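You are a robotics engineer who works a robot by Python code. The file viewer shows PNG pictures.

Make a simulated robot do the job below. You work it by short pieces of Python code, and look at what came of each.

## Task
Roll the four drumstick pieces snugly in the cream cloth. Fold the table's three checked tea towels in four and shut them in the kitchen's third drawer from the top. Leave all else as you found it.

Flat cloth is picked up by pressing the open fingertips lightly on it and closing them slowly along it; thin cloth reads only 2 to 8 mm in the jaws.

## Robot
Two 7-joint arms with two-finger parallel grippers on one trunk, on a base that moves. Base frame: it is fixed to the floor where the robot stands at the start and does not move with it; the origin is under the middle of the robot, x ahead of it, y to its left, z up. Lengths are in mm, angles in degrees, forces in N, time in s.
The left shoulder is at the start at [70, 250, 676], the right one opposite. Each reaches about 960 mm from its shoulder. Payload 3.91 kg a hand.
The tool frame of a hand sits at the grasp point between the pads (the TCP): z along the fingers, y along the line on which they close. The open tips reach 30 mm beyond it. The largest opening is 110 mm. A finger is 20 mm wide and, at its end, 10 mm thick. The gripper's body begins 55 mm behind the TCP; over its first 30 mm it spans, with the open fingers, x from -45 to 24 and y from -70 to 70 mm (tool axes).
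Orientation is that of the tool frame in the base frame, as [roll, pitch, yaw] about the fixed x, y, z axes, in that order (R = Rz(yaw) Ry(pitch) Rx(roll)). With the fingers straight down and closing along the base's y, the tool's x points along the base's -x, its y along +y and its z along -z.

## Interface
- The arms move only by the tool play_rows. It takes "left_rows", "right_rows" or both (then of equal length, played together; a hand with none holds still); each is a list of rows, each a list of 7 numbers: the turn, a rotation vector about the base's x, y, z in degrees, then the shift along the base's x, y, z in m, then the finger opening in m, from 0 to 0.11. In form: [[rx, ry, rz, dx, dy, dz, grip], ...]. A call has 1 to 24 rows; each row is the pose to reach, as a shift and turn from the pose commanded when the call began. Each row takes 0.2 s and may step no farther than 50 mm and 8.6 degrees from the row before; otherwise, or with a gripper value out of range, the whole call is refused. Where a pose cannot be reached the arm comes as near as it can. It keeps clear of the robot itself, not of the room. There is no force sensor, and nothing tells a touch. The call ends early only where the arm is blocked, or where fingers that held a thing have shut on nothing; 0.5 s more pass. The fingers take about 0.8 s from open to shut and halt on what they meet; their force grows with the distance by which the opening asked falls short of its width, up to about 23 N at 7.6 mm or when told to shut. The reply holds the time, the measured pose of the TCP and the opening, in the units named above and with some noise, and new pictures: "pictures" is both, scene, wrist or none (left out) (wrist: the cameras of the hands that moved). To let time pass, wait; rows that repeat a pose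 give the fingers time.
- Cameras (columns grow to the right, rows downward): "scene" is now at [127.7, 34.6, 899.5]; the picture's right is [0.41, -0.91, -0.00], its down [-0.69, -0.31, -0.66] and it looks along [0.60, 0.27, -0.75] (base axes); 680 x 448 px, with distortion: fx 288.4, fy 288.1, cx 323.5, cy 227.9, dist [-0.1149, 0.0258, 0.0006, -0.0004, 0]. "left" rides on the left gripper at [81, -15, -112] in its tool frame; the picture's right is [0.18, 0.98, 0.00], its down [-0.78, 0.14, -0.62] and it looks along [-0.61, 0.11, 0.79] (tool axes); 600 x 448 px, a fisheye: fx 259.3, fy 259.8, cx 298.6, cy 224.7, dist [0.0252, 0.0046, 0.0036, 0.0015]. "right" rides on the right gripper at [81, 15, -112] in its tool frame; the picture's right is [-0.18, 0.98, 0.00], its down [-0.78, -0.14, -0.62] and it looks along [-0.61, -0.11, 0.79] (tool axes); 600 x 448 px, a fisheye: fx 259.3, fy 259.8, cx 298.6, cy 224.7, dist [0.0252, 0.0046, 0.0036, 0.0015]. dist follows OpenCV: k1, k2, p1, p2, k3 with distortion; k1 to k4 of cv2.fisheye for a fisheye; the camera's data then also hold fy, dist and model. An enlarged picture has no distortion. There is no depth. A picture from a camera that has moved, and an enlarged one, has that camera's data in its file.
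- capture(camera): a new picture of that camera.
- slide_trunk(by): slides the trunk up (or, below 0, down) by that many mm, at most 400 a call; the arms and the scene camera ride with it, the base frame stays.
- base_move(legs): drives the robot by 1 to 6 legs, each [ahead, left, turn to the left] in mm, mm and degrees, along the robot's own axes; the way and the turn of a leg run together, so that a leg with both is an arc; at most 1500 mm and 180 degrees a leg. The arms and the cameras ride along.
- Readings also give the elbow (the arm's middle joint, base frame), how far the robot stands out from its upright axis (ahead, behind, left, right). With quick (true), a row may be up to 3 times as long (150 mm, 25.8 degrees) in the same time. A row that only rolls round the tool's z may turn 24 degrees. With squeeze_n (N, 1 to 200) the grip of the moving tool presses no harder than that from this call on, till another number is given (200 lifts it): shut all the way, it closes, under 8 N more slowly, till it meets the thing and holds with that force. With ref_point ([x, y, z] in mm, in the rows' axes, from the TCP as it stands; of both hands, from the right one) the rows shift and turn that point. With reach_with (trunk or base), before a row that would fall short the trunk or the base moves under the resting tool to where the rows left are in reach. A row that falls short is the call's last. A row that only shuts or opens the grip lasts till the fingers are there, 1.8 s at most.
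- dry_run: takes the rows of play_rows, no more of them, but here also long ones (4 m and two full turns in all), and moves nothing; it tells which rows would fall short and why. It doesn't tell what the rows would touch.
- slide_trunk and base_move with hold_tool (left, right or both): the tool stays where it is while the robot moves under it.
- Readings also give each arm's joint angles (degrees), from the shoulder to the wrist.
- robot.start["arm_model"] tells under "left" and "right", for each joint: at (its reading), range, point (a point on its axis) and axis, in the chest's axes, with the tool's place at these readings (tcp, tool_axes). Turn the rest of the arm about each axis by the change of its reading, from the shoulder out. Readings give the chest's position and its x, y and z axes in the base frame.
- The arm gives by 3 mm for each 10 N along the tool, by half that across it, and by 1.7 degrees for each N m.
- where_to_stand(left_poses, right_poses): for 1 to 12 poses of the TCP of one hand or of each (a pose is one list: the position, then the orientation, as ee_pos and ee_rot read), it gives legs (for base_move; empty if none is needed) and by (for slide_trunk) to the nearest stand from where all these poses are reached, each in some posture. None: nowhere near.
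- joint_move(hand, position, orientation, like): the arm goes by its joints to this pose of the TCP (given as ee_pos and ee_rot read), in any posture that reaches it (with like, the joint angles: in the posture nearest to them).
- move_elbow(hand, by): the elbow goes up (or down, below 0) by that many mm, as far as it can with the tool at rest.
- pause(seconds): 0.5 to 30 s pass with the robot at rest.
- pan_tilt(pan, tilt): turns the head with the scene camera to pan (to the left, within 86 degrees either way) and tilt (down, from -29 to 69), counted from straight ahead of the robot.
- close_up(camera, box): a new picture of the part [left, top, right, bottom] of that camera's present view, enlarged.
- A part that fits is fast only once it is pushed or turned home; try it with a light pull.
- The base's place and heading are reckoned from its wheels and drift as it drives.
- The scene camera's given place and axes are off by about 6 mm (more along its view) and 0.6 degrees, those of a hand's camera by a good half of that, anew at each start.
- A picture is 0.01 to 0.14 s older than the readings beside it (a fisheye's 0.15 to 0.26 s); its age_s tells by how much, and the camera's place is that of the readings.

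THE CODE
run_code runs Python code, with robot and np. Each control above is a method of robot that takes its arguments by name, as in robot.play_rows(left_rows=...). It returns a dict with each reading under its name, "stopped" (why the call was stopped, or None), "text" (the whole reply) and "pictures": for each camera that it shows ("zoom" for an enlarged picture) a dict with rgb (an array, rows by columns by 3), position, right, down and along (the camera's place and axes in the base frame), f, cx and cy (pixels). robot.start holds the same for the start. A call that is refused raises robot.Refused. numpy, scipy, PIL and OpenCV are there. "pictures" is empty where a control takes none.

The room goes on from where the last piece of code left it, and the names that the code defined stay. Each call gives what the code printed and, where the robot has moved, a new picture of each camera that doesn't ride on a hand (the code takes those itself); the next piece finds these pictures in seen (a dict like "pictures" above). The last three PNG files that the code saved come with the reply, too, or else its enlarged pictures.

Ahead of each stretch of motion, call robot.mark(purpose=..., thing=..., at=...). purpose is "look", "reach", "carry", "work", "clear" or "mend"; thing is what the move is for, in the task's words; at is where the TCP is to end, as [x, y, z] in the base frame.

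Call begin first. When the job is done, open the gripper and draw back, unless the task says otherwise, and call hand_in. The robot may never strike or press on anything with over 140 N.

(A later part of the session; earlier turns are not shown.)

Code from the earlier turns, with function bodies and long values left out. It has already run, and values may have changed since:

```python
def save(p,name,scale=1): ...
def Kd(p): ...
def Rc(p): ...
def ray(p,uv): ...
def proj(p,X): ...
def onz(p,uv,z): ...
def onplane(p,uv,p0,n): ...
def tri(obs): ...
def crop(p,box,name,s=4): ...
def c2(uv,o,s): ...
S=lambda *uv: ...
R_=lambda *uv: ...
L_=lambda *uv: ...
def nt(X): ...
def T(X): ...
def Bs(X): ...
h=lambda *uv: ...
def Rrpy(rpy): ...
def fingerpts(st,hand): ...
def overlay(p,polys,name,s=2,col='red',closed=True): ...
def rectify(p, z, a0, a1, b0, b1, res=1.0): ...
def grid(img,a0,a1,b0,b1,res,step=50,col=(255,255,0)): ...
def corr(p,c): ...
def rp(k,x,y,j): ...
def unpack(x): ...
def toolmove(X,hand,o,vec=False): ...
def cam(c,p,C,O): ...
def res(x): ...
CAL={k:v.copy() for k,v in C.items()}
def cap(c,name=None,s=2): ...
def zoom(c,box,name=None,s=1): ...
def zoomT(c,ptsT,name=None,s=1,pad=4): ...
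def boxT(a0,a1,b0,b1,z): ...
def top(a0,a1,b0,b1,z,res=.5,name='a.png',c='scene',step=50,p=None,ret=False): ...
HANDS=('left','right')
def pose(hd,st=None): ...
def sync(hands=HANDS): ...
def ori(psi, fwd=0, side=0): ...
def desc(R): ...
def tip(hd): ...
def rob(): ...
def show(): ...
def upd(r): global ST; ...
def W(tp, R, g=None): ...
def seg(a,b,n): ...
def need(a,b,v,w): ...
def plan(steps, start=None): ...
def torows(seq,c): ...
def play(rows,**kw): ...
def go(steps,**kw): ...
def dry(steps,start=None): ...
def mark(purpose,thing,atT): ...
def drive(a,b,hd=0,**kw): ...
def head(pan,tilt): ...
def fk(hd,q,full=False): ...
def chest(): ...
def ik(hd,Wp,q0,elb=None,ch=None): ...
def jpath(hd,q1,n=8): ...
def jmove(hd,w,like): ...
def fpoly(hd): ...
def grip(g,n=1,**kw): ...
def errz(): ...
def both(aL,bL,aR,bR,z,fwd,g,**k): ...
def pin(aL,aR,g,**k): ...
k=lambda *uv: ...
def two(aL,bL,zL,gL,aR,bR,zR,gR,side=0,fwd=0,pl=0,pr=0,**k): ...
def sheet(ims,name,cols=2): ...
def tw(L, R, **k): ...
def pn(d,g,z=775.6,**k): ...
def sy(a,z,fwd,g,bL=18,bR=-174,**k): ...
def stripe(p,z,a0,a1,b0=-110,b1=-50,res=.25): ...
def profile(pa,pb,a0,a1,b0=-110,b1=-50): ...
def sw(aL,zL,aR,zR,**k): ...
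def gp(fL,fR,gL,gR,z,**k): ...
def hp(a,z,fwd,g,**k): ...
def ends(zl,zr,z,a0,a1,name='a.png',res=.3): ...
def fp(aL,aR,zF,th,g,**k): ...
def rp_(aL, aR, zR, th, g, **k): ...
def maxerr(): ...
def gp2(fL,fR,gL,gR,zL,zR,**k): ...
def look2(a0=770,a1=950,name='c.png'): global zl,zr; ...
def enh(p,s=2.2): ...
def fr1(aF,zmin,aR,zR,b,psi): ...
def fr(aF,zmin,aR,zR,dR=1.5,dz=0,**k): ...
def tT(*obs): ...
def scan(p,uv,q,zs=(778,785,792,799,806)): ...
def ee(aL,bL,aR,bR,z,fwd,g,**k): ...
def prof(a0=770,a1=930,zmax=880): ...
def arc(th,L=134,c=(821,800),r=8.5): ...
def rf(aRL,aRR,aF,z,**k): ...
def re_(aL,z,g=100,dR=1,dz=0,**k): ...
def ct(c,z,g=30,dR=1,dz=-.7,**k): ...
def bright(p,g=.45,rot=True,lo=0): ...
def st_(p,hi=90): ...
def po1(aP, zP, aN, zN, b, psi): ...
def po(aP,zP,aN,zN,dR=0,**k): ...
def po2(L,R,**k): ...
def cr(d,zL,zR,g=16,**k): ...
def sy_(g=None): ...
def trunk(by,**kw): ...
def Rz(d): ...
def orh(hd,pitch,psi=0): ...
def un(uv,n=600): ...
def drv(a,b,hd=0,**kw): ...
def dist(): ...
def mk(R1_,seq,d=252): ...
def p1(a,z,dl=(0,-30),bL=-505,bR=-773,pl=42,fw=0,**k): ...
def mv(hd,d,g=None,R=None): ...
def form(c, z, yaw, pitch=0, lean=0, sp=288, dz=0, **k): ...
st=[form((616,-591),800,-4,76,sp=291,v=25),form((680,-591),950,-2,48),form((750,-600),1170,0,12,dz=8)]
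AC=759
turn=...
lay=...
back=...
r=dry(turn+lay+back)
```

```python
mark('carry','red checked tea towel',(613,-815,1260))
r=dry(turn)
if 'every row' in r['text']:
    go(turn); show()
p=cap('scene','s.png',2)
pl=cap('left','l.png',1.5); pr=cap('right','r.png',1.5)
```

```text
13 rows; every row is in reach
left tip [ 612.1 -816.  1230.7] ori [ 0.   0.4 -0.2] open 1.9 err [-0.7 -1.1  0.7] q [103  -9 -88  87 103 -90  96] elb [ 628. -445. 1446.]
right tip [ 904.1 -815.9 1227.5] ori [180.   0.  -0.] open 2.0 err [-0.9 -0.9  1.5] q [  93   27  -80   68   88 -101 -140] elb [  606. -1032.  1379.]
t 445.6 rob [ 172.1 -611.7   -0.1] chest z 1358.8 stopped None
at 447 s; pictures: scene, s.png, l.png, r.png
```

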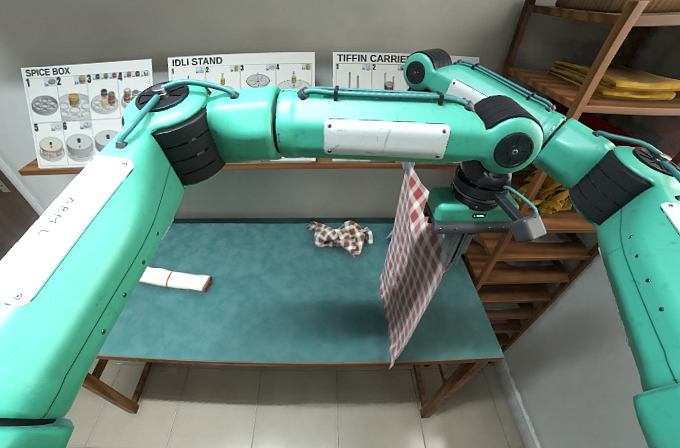

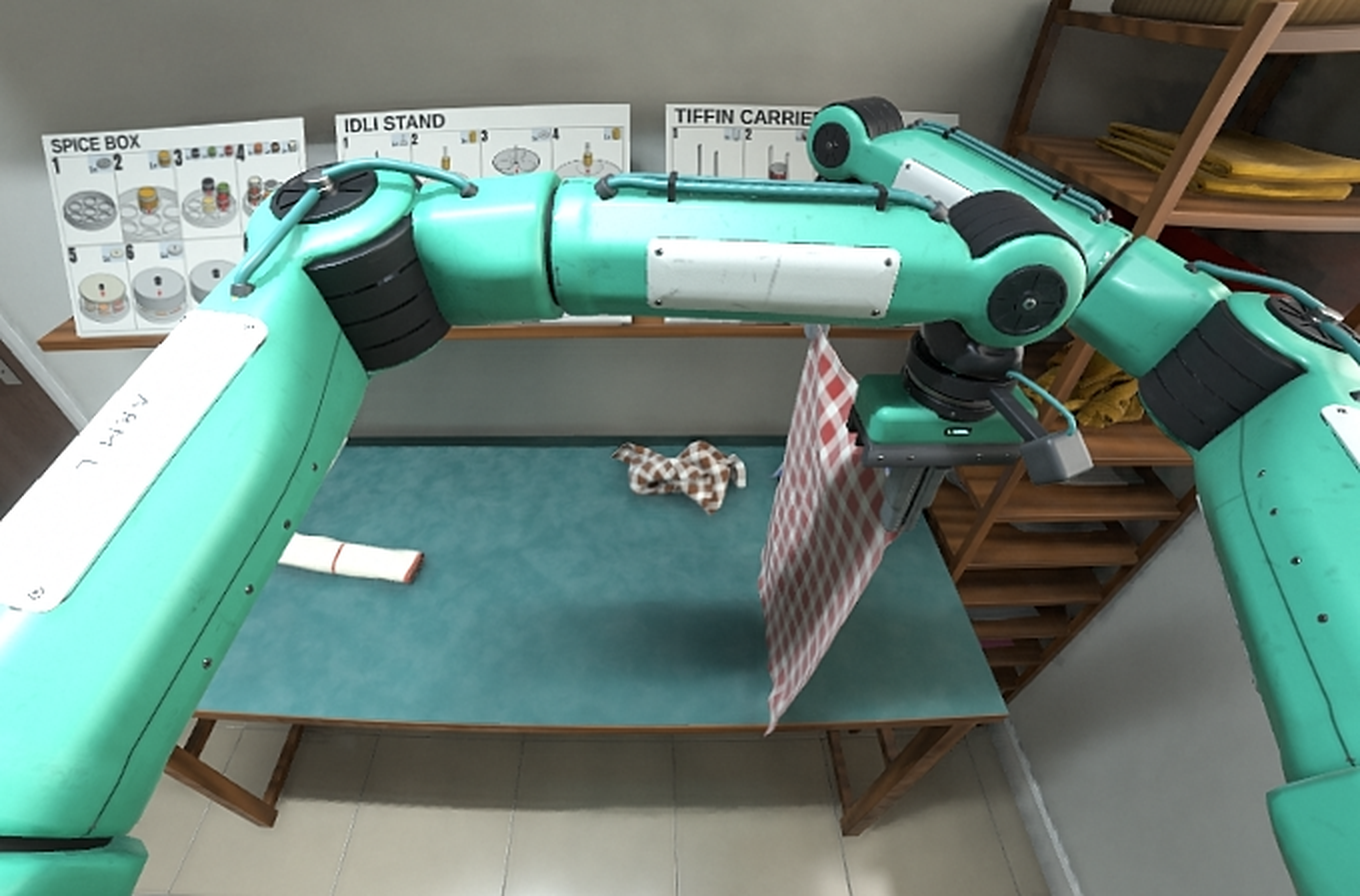

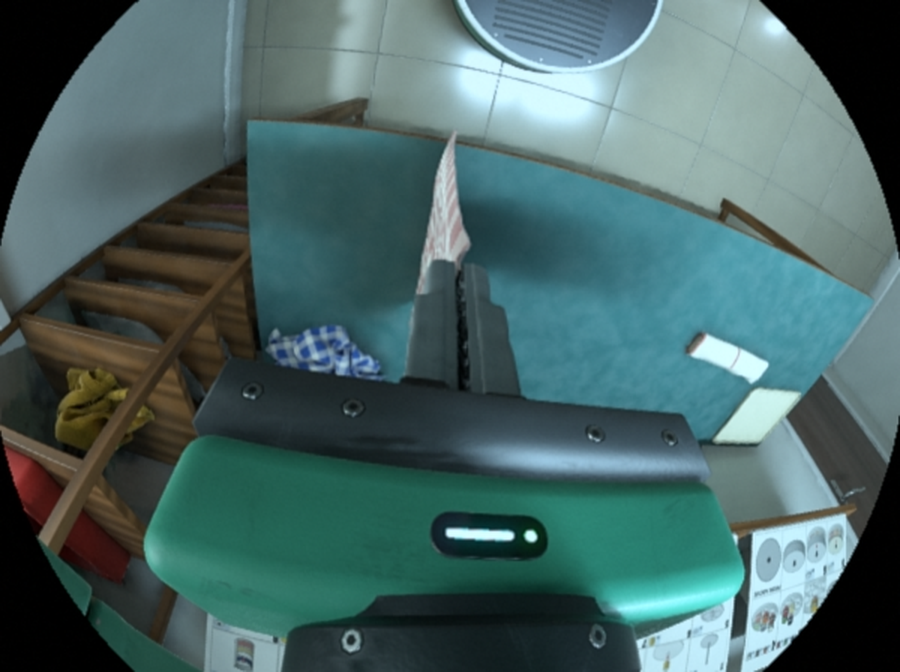

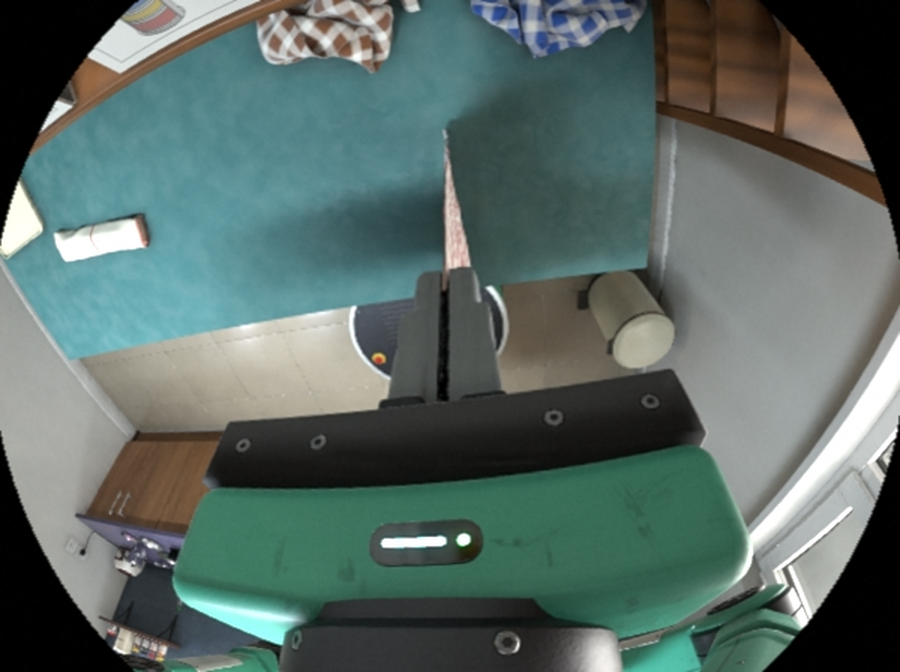

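```python
print(tT((p,(385,367.5)),(pl,(303,88))))
print(tT((p,(379.5,295)),(pr,(297,85))))
z=zoom('scene',[340,240,440,380],'z.png')
```

```text
(array([ 623.9, -799.2,  730.5]), [9.3, 9.3])
(array([ 902. , -814.7,  702.9]), [4.2, 4.2])
at 448 s; pictures: z.png
```

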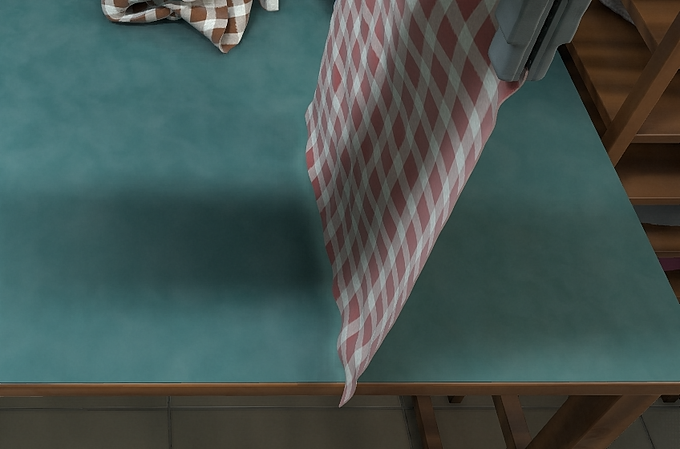

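```python
for zz in (760,780,800):
    print(zz,'scene near',T(onz(z,[(341,407)],zz)).round(),'left',T(onz(pl,[(303,88)],zz)).round(),'| scene far',T(onz(z,[(307,112)],zz)).round(),'right',T(onz(pr,[(297,85)],zz)).round())
print('edge scene',T(onz(z,[(200,382),(500,382)],777)).round(1),'edge left',T(onz(pl,[(270,88),(330,98)],777)).round(1))
print(CAL)
```

```text
760 scene near [[ 615. -803.  760.]] left [[ 613. -807.  760.]] | scene far [[ 940. -825.  760.]] right [[ 911. -812.  760.]]
780 scene near [[ 608. -799.  780.]] left [[ 610. -808.  780.]] | scene far [[ 925. -819.  780.]] right [[ 913. -813.  780.]]
800 scene near [[ 601. -794.  800.]] left [[ 608. -809.  800.]] | scene far [[ 910. -814.  800.]] right [[ 916. -814.  800.]]
edge scene [[ 631.3 -677.7  777. ]
 [ 628.6 -945.2  777. ]] edge left [[ 622.6 -879.2  777. ]
 [ 621.6 -744.1  777. ]]
{'scene': array([-1. ,  0.4,  0.2, -5.8,  7.3,  5.6]), 'left': array([-0. ,  0. ,  0.1, -2.2, -0.6,  1.3]), 'right': array([ 0.1, -0. , -0.3,  0.1, -2.3,  0.3])}
at 448 s; pictures: none, as the robot has not moved
```

```python
AC=752
lay=[form((AC,-755),1192,90,0,0,292,4,v=30),form((AC,-640),1095,90,0,0,292,4,v=30),form((AC,-530),1005,90,0,-5,292,4,v=30)]
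for s in lay: print({h:(s[h][0]+30*s[h][1][:,2]).round() for h in HANDS})
r=dry(lay)
if 'every row' in r['text']:
    mark('work','red checked tea towel',(AC-146,-530,1037))
    go(lay); show()
pl=cap('left','l.png',1.5); pr=cap('right','r.png',1.5)
p=cap('scene','s.png',2)
```

```text
{'left': array([ 606., -755., 1194.]), 'right': array([ 898., -755., 1190.])}
{'left': array([ 606., -640., 1097.]), 'right': array([ 898., -640., 1093.])}
{'left': array([ 606., -530., 1007.]), 'right': array([ 898., -530., 1003.])}
14 rows; every row is in reach
left tip [ 604.8 -529.7 1008.3] ori [359.9   0.4  -5.5] open 1.9 err [-1.   0.1  1.3] q [  89   27 -111  120   79  -78   95] elb [ 610. -199. 1346.]
right tip [ 897.1 -530.2 1004.1] ori [179.7  -0.   -4.5] open 2.0 err [-0.9  0.1  1.1] q [  76   -6  -85   42   79  -80 -133] elb [ 629. -805. 1271.]
t 451.7 rob [ 172.1 -611.7   -0.1] chest z 1361.7 stopped None
at 453 s; pictures: scene, l.png, r.png, s.png
```

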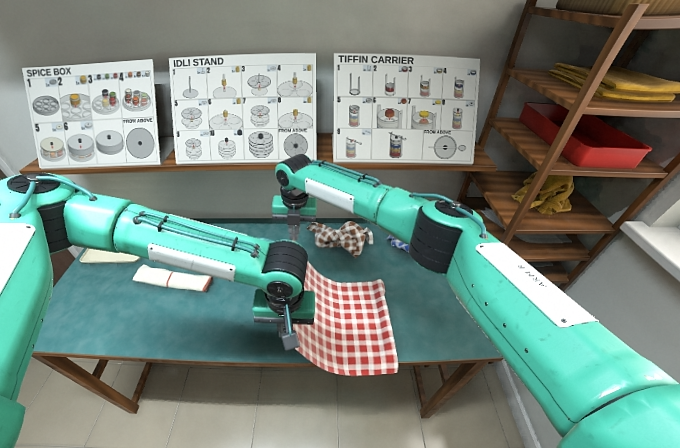

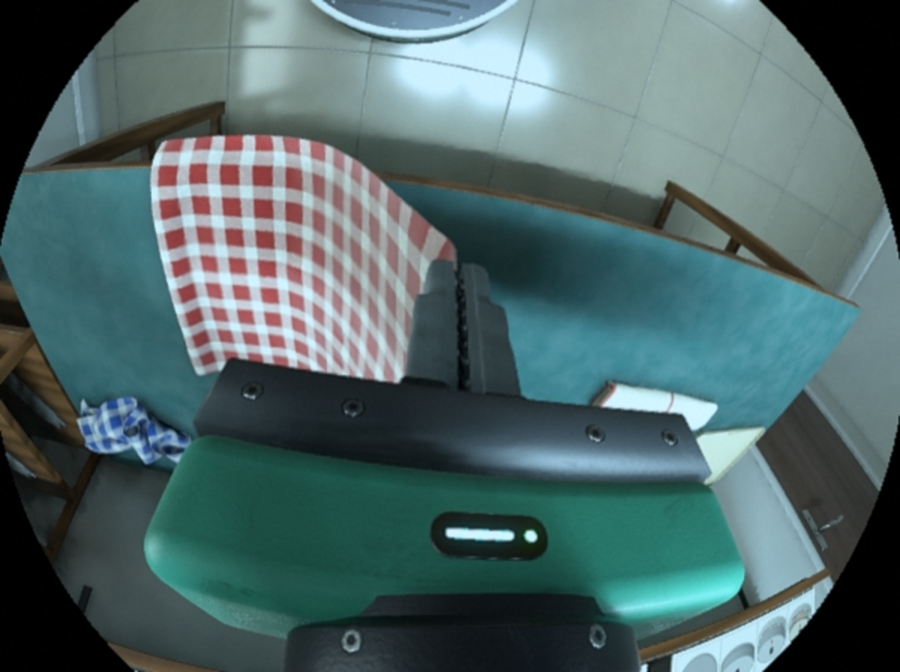

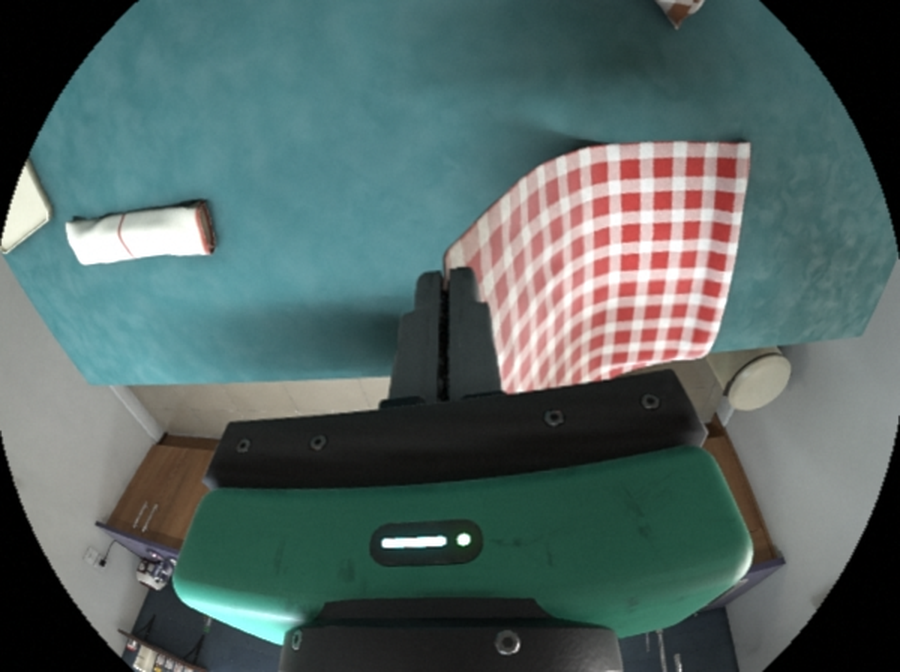

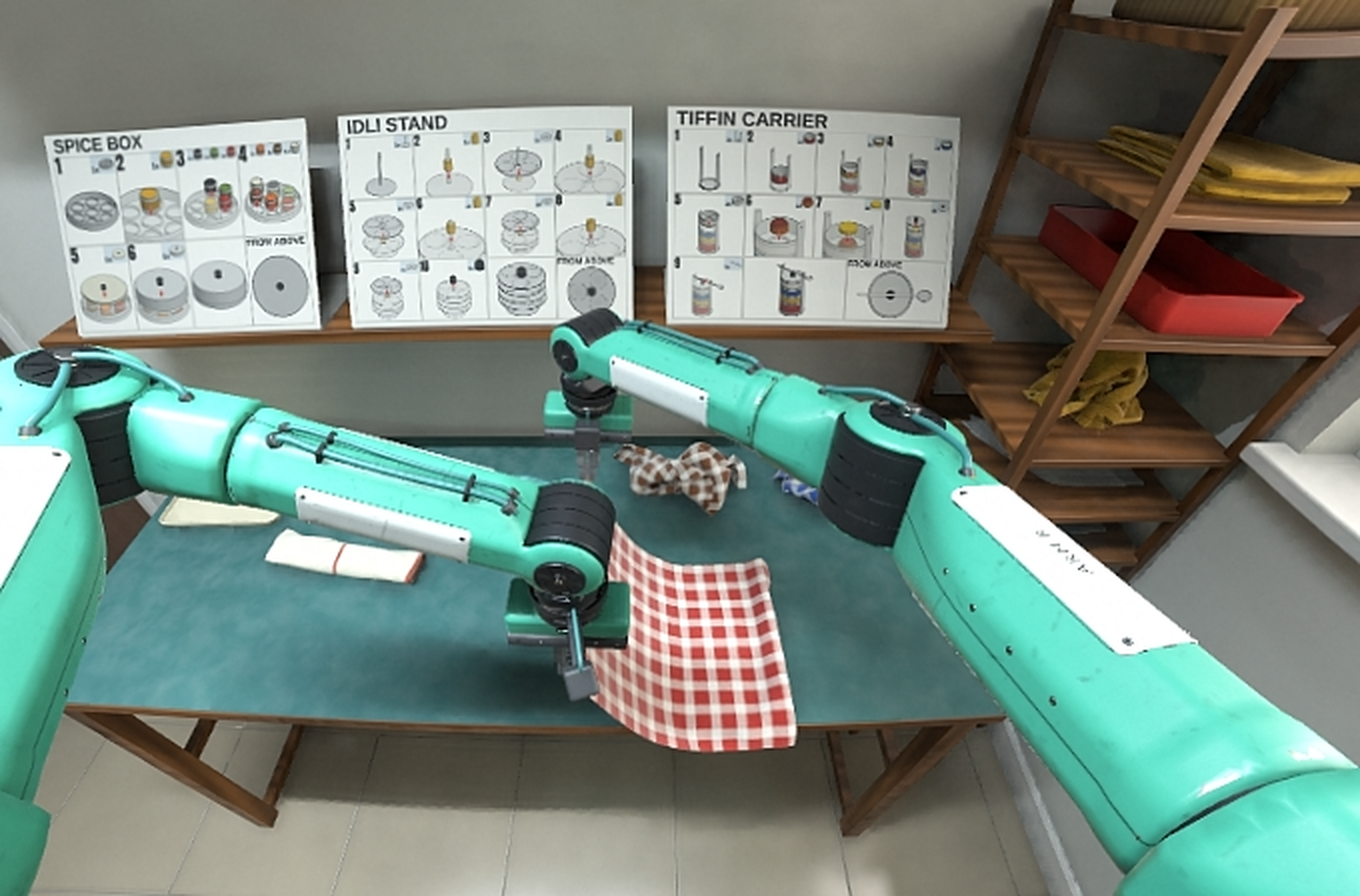

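```python
pz=top(540,960,-900,-500,778,res=.5,name='a.png')
top(540,960,-900,-500,778,res=.6,name='b.png',p=pl)
top(540,960,-900,-500,778,res=.6,name='c.png',p=pr)
```

```text
at 453 s; pictures: a.png, b.png, c.png
```

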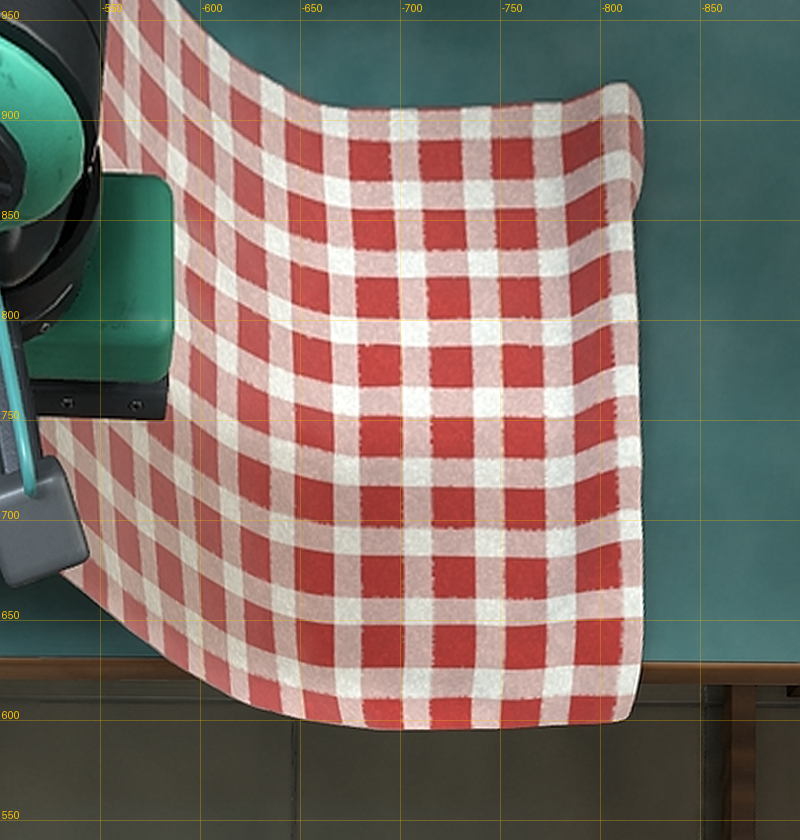

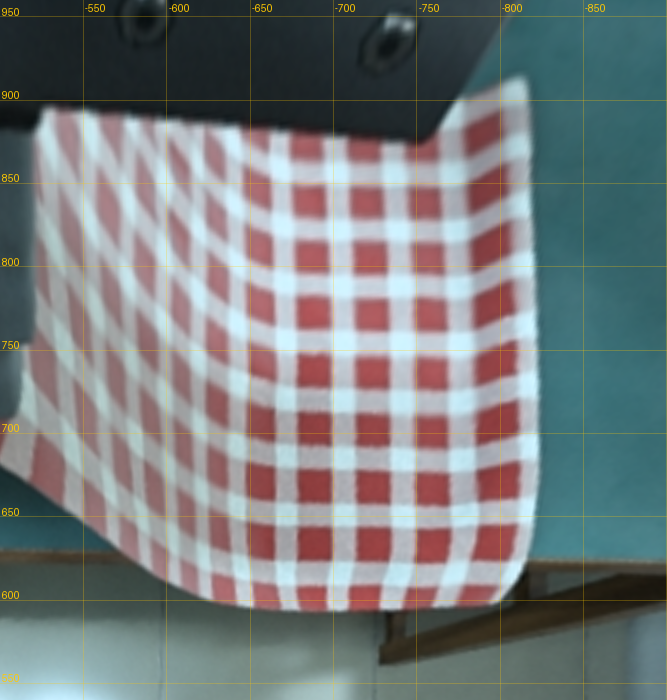

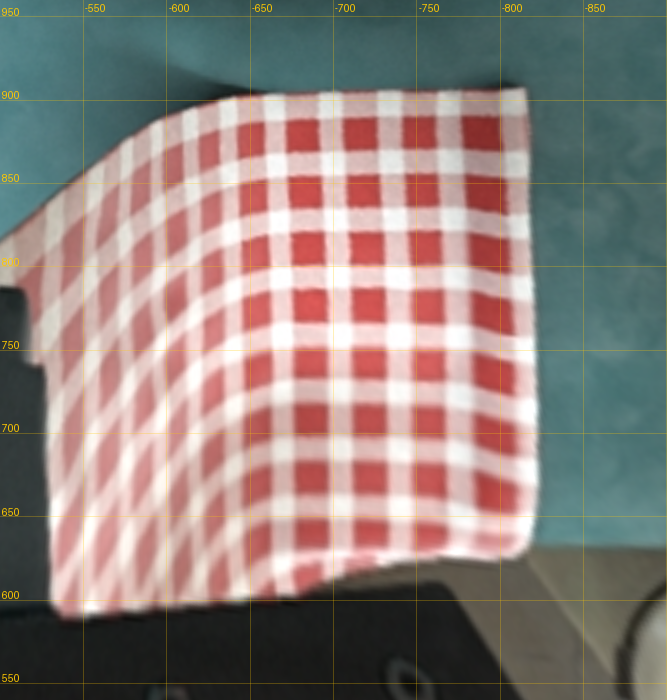

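```python
z1=zoomT('scene',boxT(830,940,-860,-740,778),'a.png')
z2=zoomT('scene',boxT(580,700,-860,-740,778),'b.png')
z3=zoom('right',[280,70,540,270],'c.png')
```

```text
at 453 s; pictures: a.png, b.png, c.png
```

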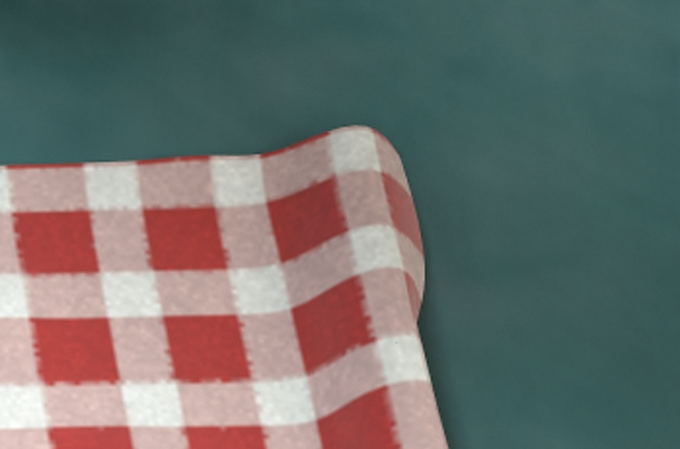

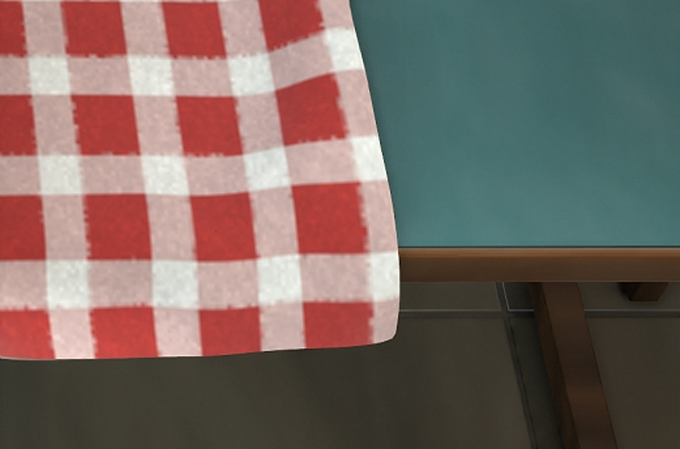

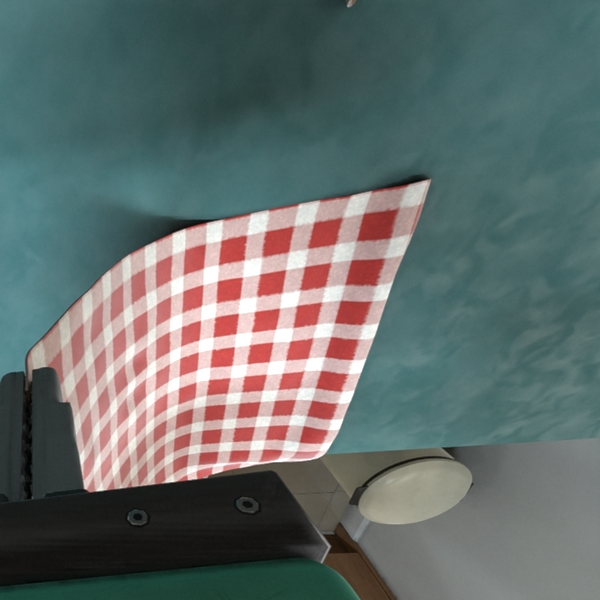

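```python
mark('work','red checked tea towel',(613,-455,1020))
trunk(-130,hold_tool='both'); show()
AC=759
dr=[form((AC,-455),990,90,0,-22,292,4,v=22)]
r=dry(dr)
if 'every row' in r['text']:
    go(dr); show()
pz=top(540,960,-900,-500,778,res=.5,name='a.png')
pr=cap('right'); top(540,960,-900,-500,778,res=.6,name='c.png',p=pr)
```

```text
left tip [ 605.3 -529.1 1008.5] ori [ 0.1  0.4 -5.4] open 1.9 err [0. 0. 0.] q [ 101   29 -102  123   95  -85   93] elb [ 599. -186. 1295.]
right tip [ 896.9 -529.2 1005.3] ori [180.3   0.   -4.8] open 2.0 err [0. 0. 0.] q [  86   -4  -82   48   85  -90 -130] elb [ 641. -821. 1208.]
t 455.2 rob [ 172.1 -611.7   -0.1] chest z 1230.5 stopped None
4 rows; every row is in reach
left tip [ 612.8 -456.1  991.2] ori [  0.1  -0.1 -21.7] open 1.9 err [-0.3 -0.9 -0.7] q [ 102   30 -109  123   93  -95   92] elb [ 596. -183. 1301.]
right tip [ 905.  -454.6  987. ] ori [179.8   0.1 -21.8] open 2.0 err [ 0.1  0.5 -0.9] q [  81   -7  -75   42   87  -78 -134] elb [ 634. -794. 1175.]
t 457.2 rob [ 172.1 -611.7   -0.1] chest z 1230.5 stopped None
at 457 s; pictures: scene, a.png, c.png
```

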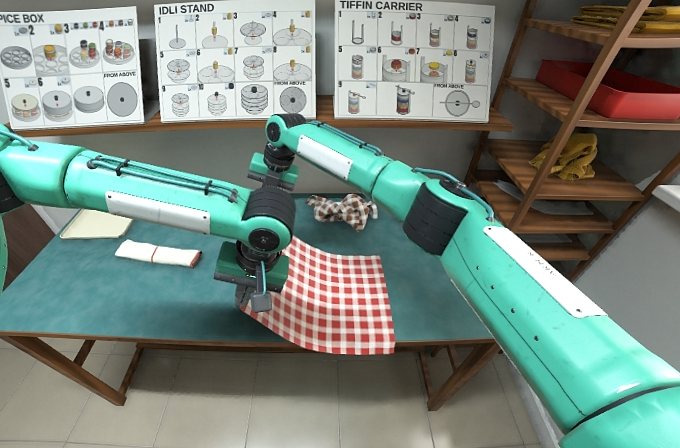

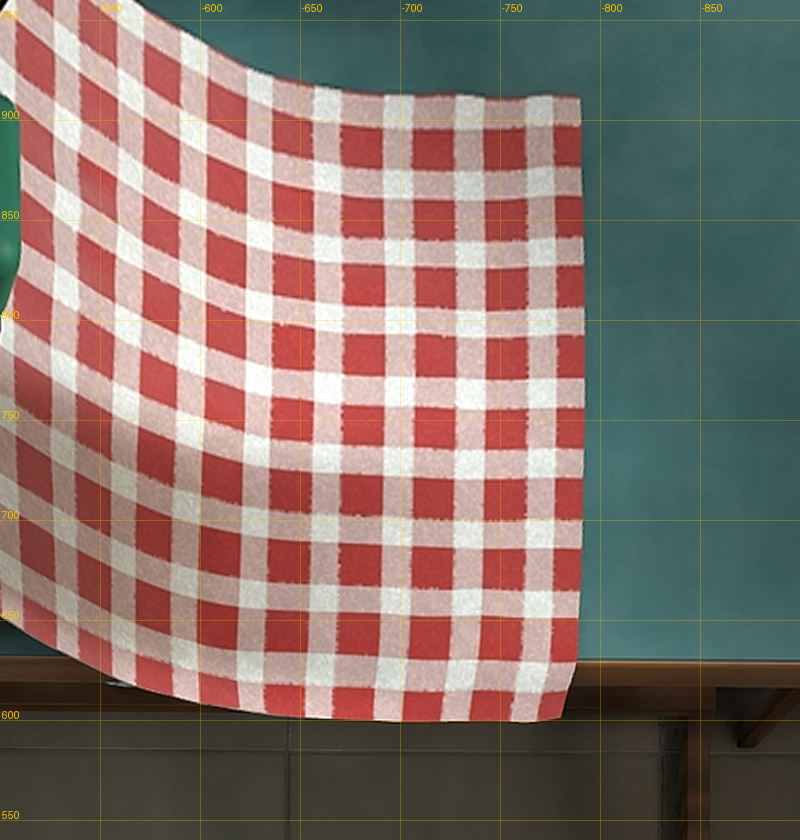

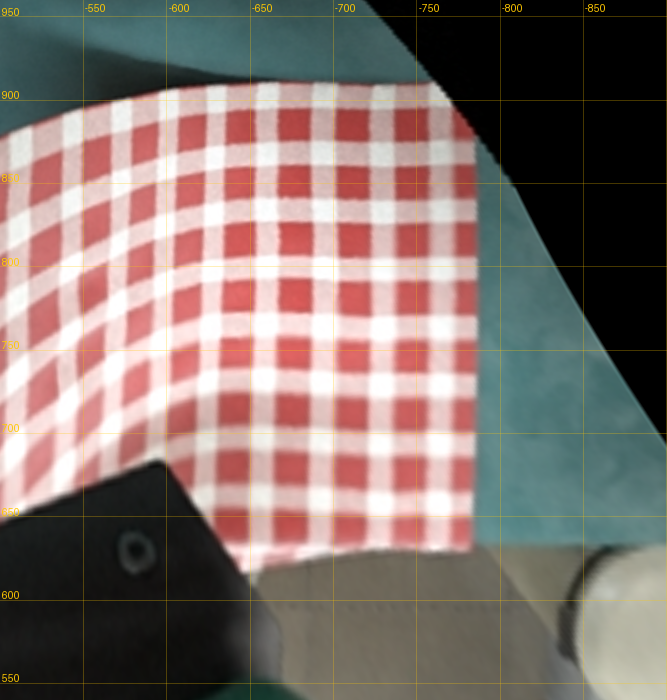

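```python
AC=770
dr=[form((AC,-462),1020,90,0,-24,292,4,v=15)]
r=dry(dr)
if 'every row' in r['text']:
    mark('work','red checked tea towel',(624,-470,1050))
    go(dr); show()
pz=top(540,960,-900,-500,778,res=.5,name='a.png')
pr=cap('right'); top(540,960,-900,-500,778,res=.6,name='c.png',p=pr)
bH=-772
for ln in (-35,-28,-20):
    back=[form((AC,bH+250),965,90,0,-15,292,2,v=30),form((AC,bH+150),925,90,0,-20,292,0,v=30),form((AC,bH+65),862,90,0,ln,292,0,v=30),form((AC,bH+14),797,90,0,ln,292,0,v=20)]
    r=dry(back)
```

```text
3 rows; every row is in reach
left tip [ 624.3 -463.3 1021.3] ori [359.9  -0.2 -23.8] open 1.9 err [ 0.2 -1.2 -0.7] q [ 105   28 -107  120   96  -99   90] elb [ 598. -195. 1318.]
right tip [ 916.7 -462.4 1016.3] ori [179.8  -0.1 -23.9] open 2.0 err [ 0.7 -0.3 -1.7] q [  83   -7  -72   40   88  -79 -136] elb [ 636. -799. 1187.]
t 458.9 rob [ 172.1 -611.7   -0.1] chest z 1230.5 stopped None
16 rows; every row is in reach
16 rows; every row is in reach
16 rows; every row is in reach
at 459 s; pictures: scene, a.png, c.png
```

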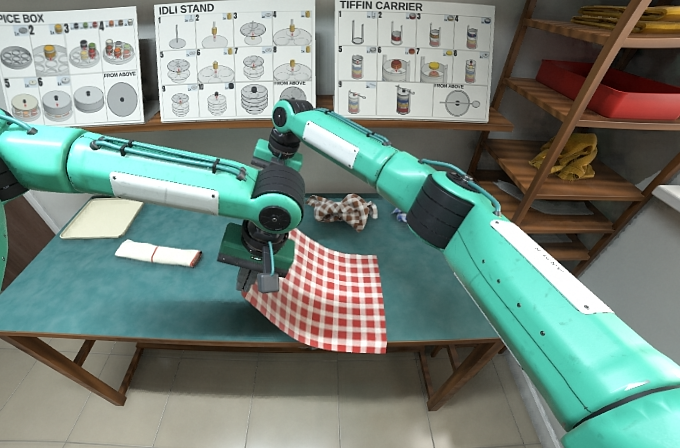

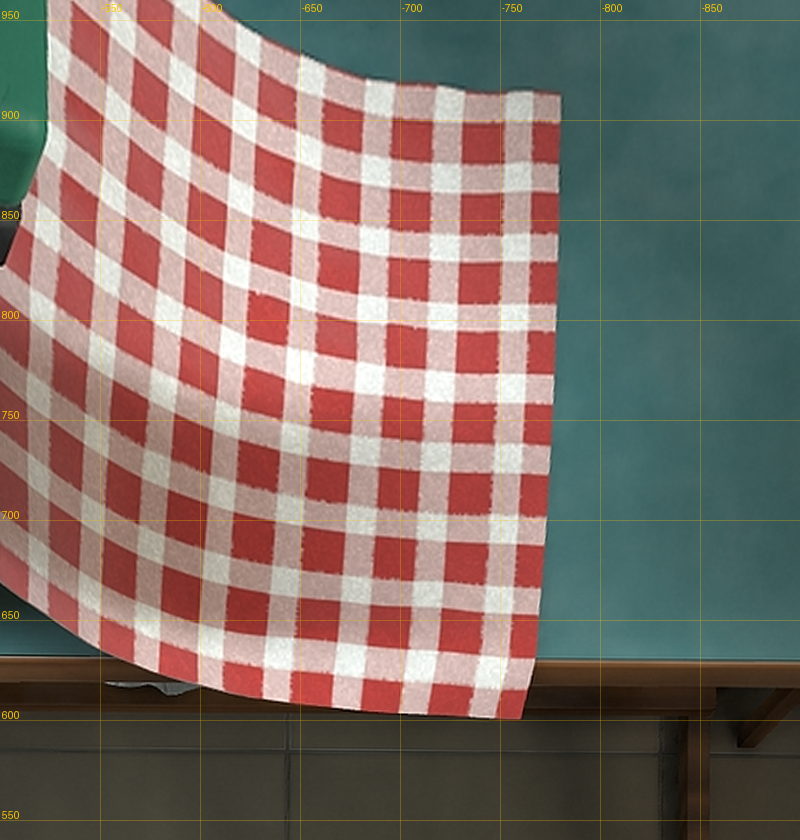

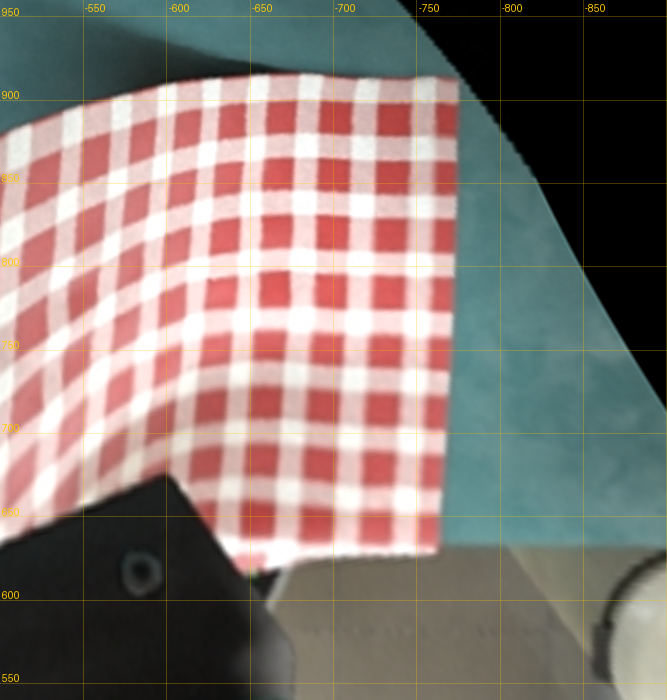

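```python
bH=-770
back=[form((769,bH+250),965,89,0,-18,292,2,v=30),form((766,bH+150),925,89,0,-24,292,0,v=30),form((763,bH+70),862,89,0,-33,292,0,v=30),form((761,bH+28),806,89,0,-38,292,0,v=20)]
for s in back[-1:]: print({h:(s[h][0]+30*s[h][1][:,2]).round() for h in HANDS})
r=dry(back)
if 'every row' in r['text']:
    mark('work','red checked tea towel',(615,-758,830))
    go(back); show()
pl=cap('left','l.png',1.5); pr=cap('right','r.png',1.5)
pz=top(540,960,-860,-480,780,res=.5,name='a.png')
```

```text
{'left': array([ 615., -739.,  806.]), 'right': array([ 907., -745.,  806.])}
15 rows; every row is in reach
left tip [ 614.5 -740.4  805.5] ori [358.8  -0.8 -37.7] open 1.9 err [-0.5 -0.8 -0.4] q [  76  -23 -117   65   87 -103   90] elb [ 595. -536. 1136.]
right tip [ 906.6 -746.9  804.4] ori [178.5  -0.7 -38.2] open 2.0 err [-0.4 -2.4 -1.6] q [  59   26  -67   55  100  -67 -164] elb [  564. -1021.  1048.]
t 463.4 rob [ 172.1 -611.7   -0.1] chest z 1229.9 stopped None
at 463 s; pictures: scene, l.png, r.png, a.png
```

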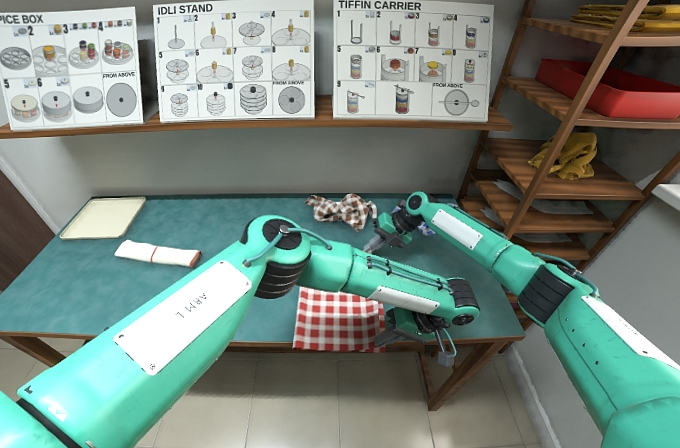

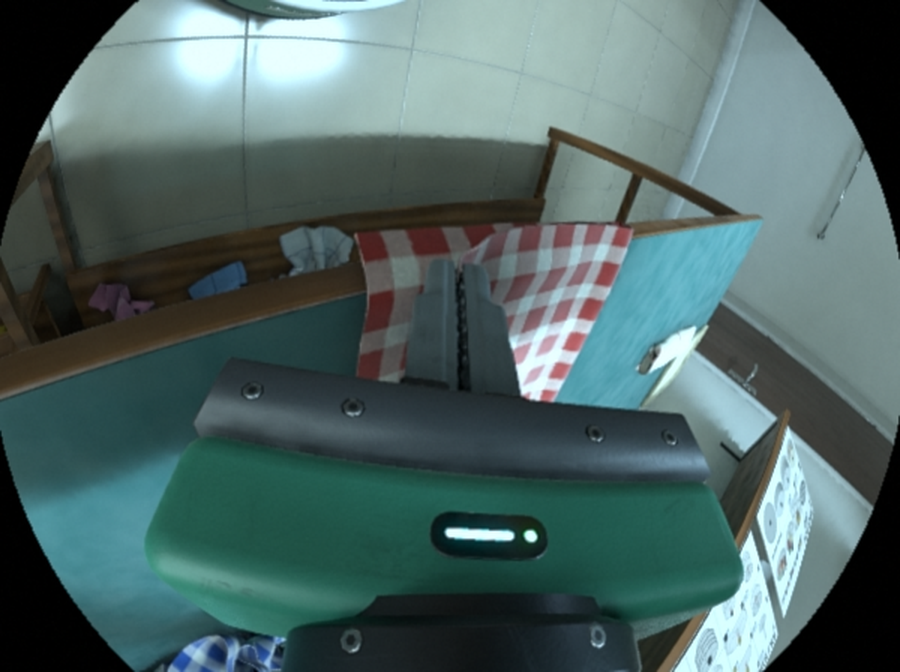

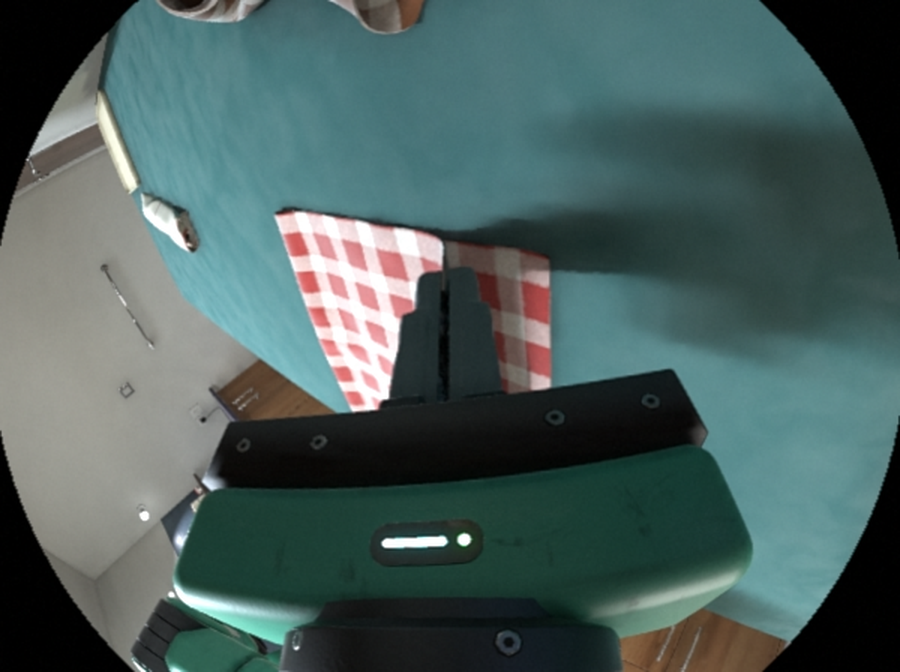

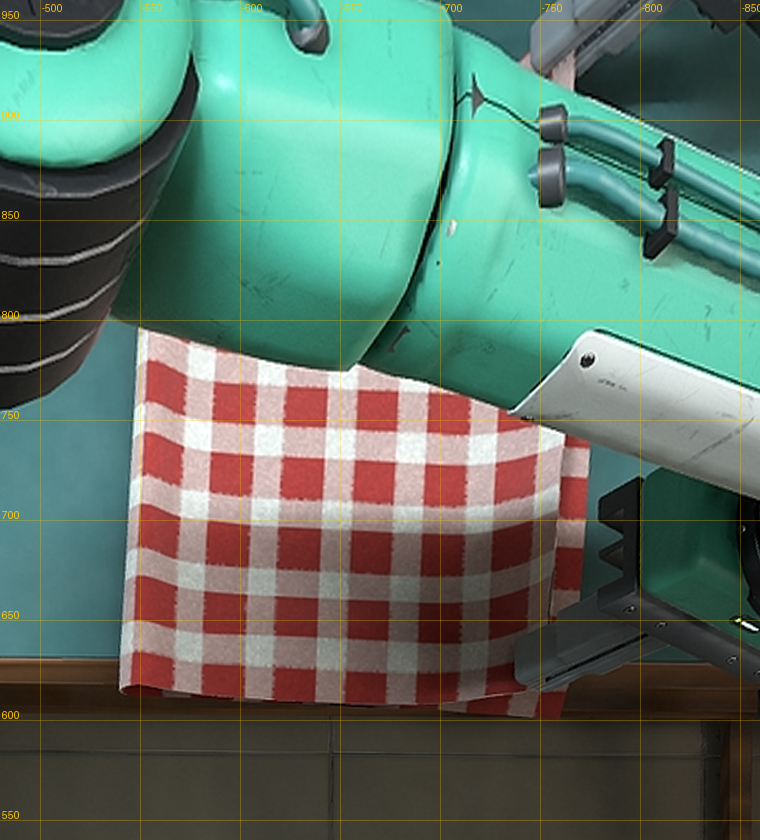

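```python
fin=[form((760,-753),793,88.5,0,-40,292,0,v=12)]
print({h:(fin[0][h][0]+30*fin[0][h][1][:,2]).round() for h in HANDS})
r=dry(fin)
if 'every row' in r['text']:
    mark('work','red checked tea towel',(614,-768,816))
    go(fin)
    mark('clear','red checked tea towel',(600,-800,880))
    grip(dict(left=.016,right=.016))
    go([dict(left=mv('left',(0,-28,14),.022),right=mv('right',(0,-28,14),.022),v=16),
        dict(left=mv('left',(-12,-45,70),.03,Rz(90)@ori(-90,-25,0)),right=mv('right',(-12,-45,70),.03,Rz(88)@ori(90,-25,0)),v=30)]); show()
pl=cap('left','l.png',1.5); pr=cap('right','r.png',1.5)
pz=top(540,960,-860,-480,780,res=.5,name='a.png')
```

```text
{'left': array([ 614., -749.,  793.]), 'right': array([ 906., -757.,  793.])}
2 rows; left hand would fall short: row 2 (row 2: the arm would meet the robot's body; short by 10.0 mm and 1.0 degrees; the last pose is in reach with the trunk moved by -50.0 mm; with reach_with the robot looks for a place from which the rows are in reach)
at 463 s; pictures: scene, l.png, r.png, a.png
```

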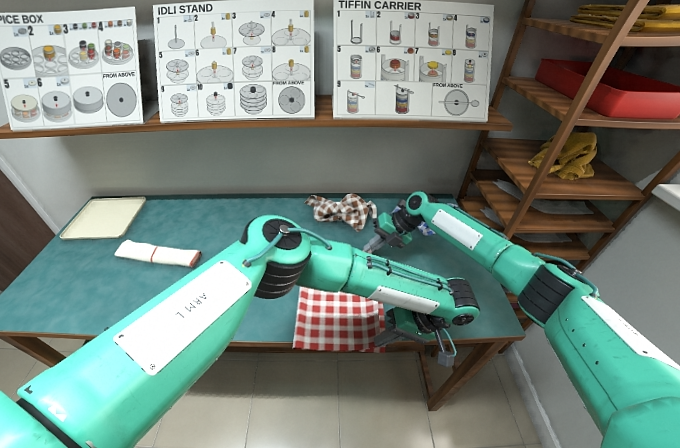

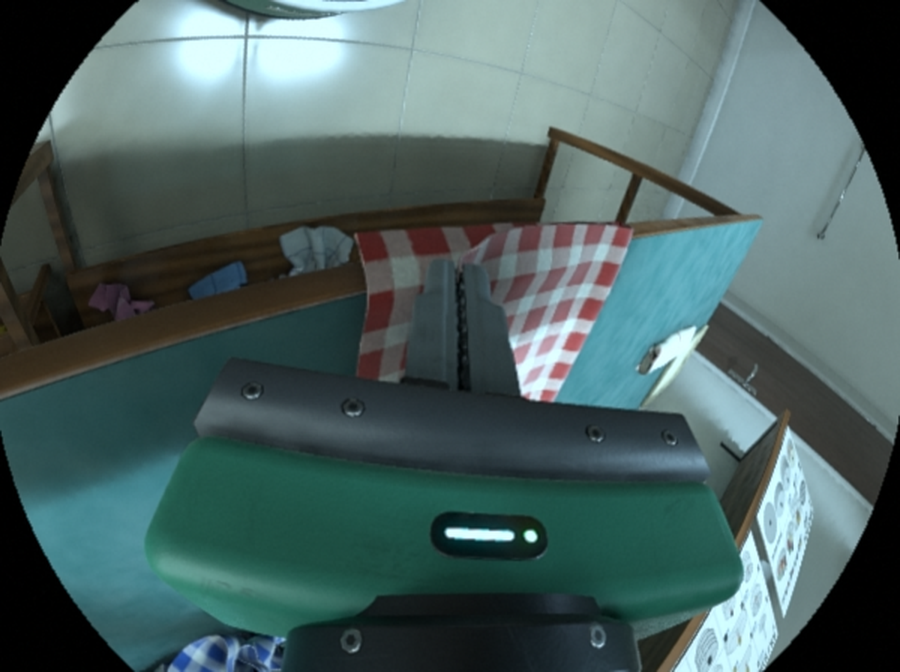

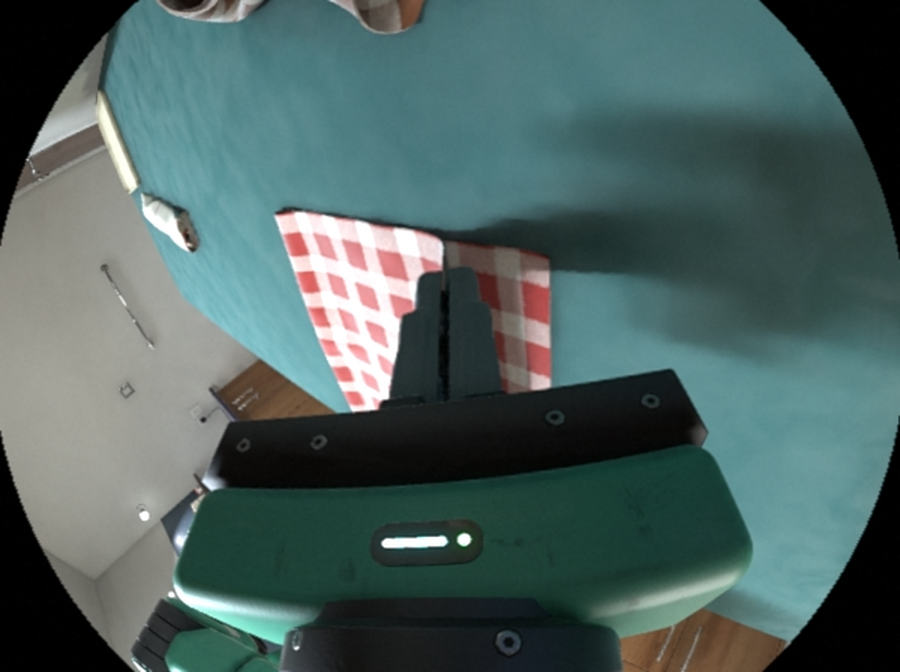

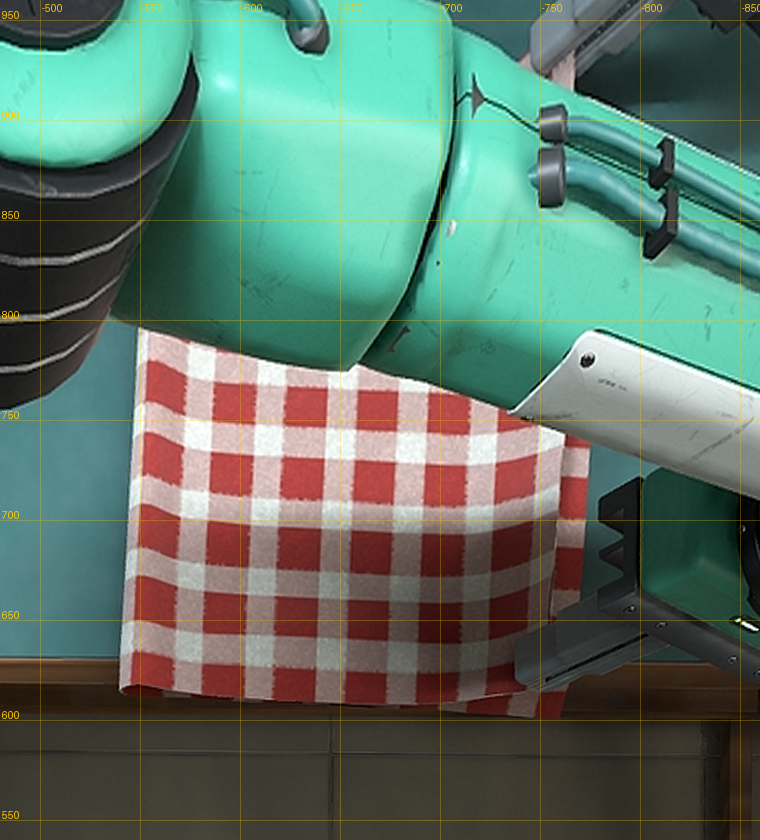

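```python
RL=Rz(88.5)@ori(-90,-27,0); RR=Rz(88.5)@ori(90,-38,0)
fin=[dict(left=W((614,-749,793),RL,0),right=W((906,-757,793),RR,0),v=12)]
out=[dict(left=W((614,-769,812),Rz(88.5)@ori(-90,-22,0),.022),right=W((906,-785,808),Rz(88.5)@ori(90,-30,0),.022),v=16),
     dict(left=W((596,-785,880),Rz(88.5)@ori(-90,-10,0),.03),right=W((890,-815,880),Rz(80)@ori(90,-15,0),.03),v=30)]
r=dry(fin+out)
if 'every row' in r['text']:
    mark('work','red checked tea towel',(614,-763,820))
    go(fin)
    mark('clear','red checked tea towel',(596,-790,910))
    grip(dict(left=.016,right=.016))
    go(out); show()
    pl=cap('left','l.png',1.5); pr=cap('right','r.png',1.5)
    pz=top(540,960,-860,-480,780,res=.5,name='a.png')
```

```text
7 rows; every row is in reach
left tip [ 596.1 -786.2  879.5] ori [358.5  -0.4 -10.1] open 1.9 err [ 0.1 -1.2 -0.5] q [  83  -11 -103   87   85  -88   98] elb [ 631. -463. 1178.]
right tip [ 890.4 -815.6  878.7] ori [169.3  -2.7 -15. ] open 2.0 err [ 0.4 -0.7 -1.3] q [  71   34  -77   72   85  -76 -135] elb [  566. -1074.  1119.]
t 467.0 rob [ 172.1 -611.7   -0.1] chest z 1227.9 stopped None
at 467 s; pictures: scene, l.png, r.png, a.png
```

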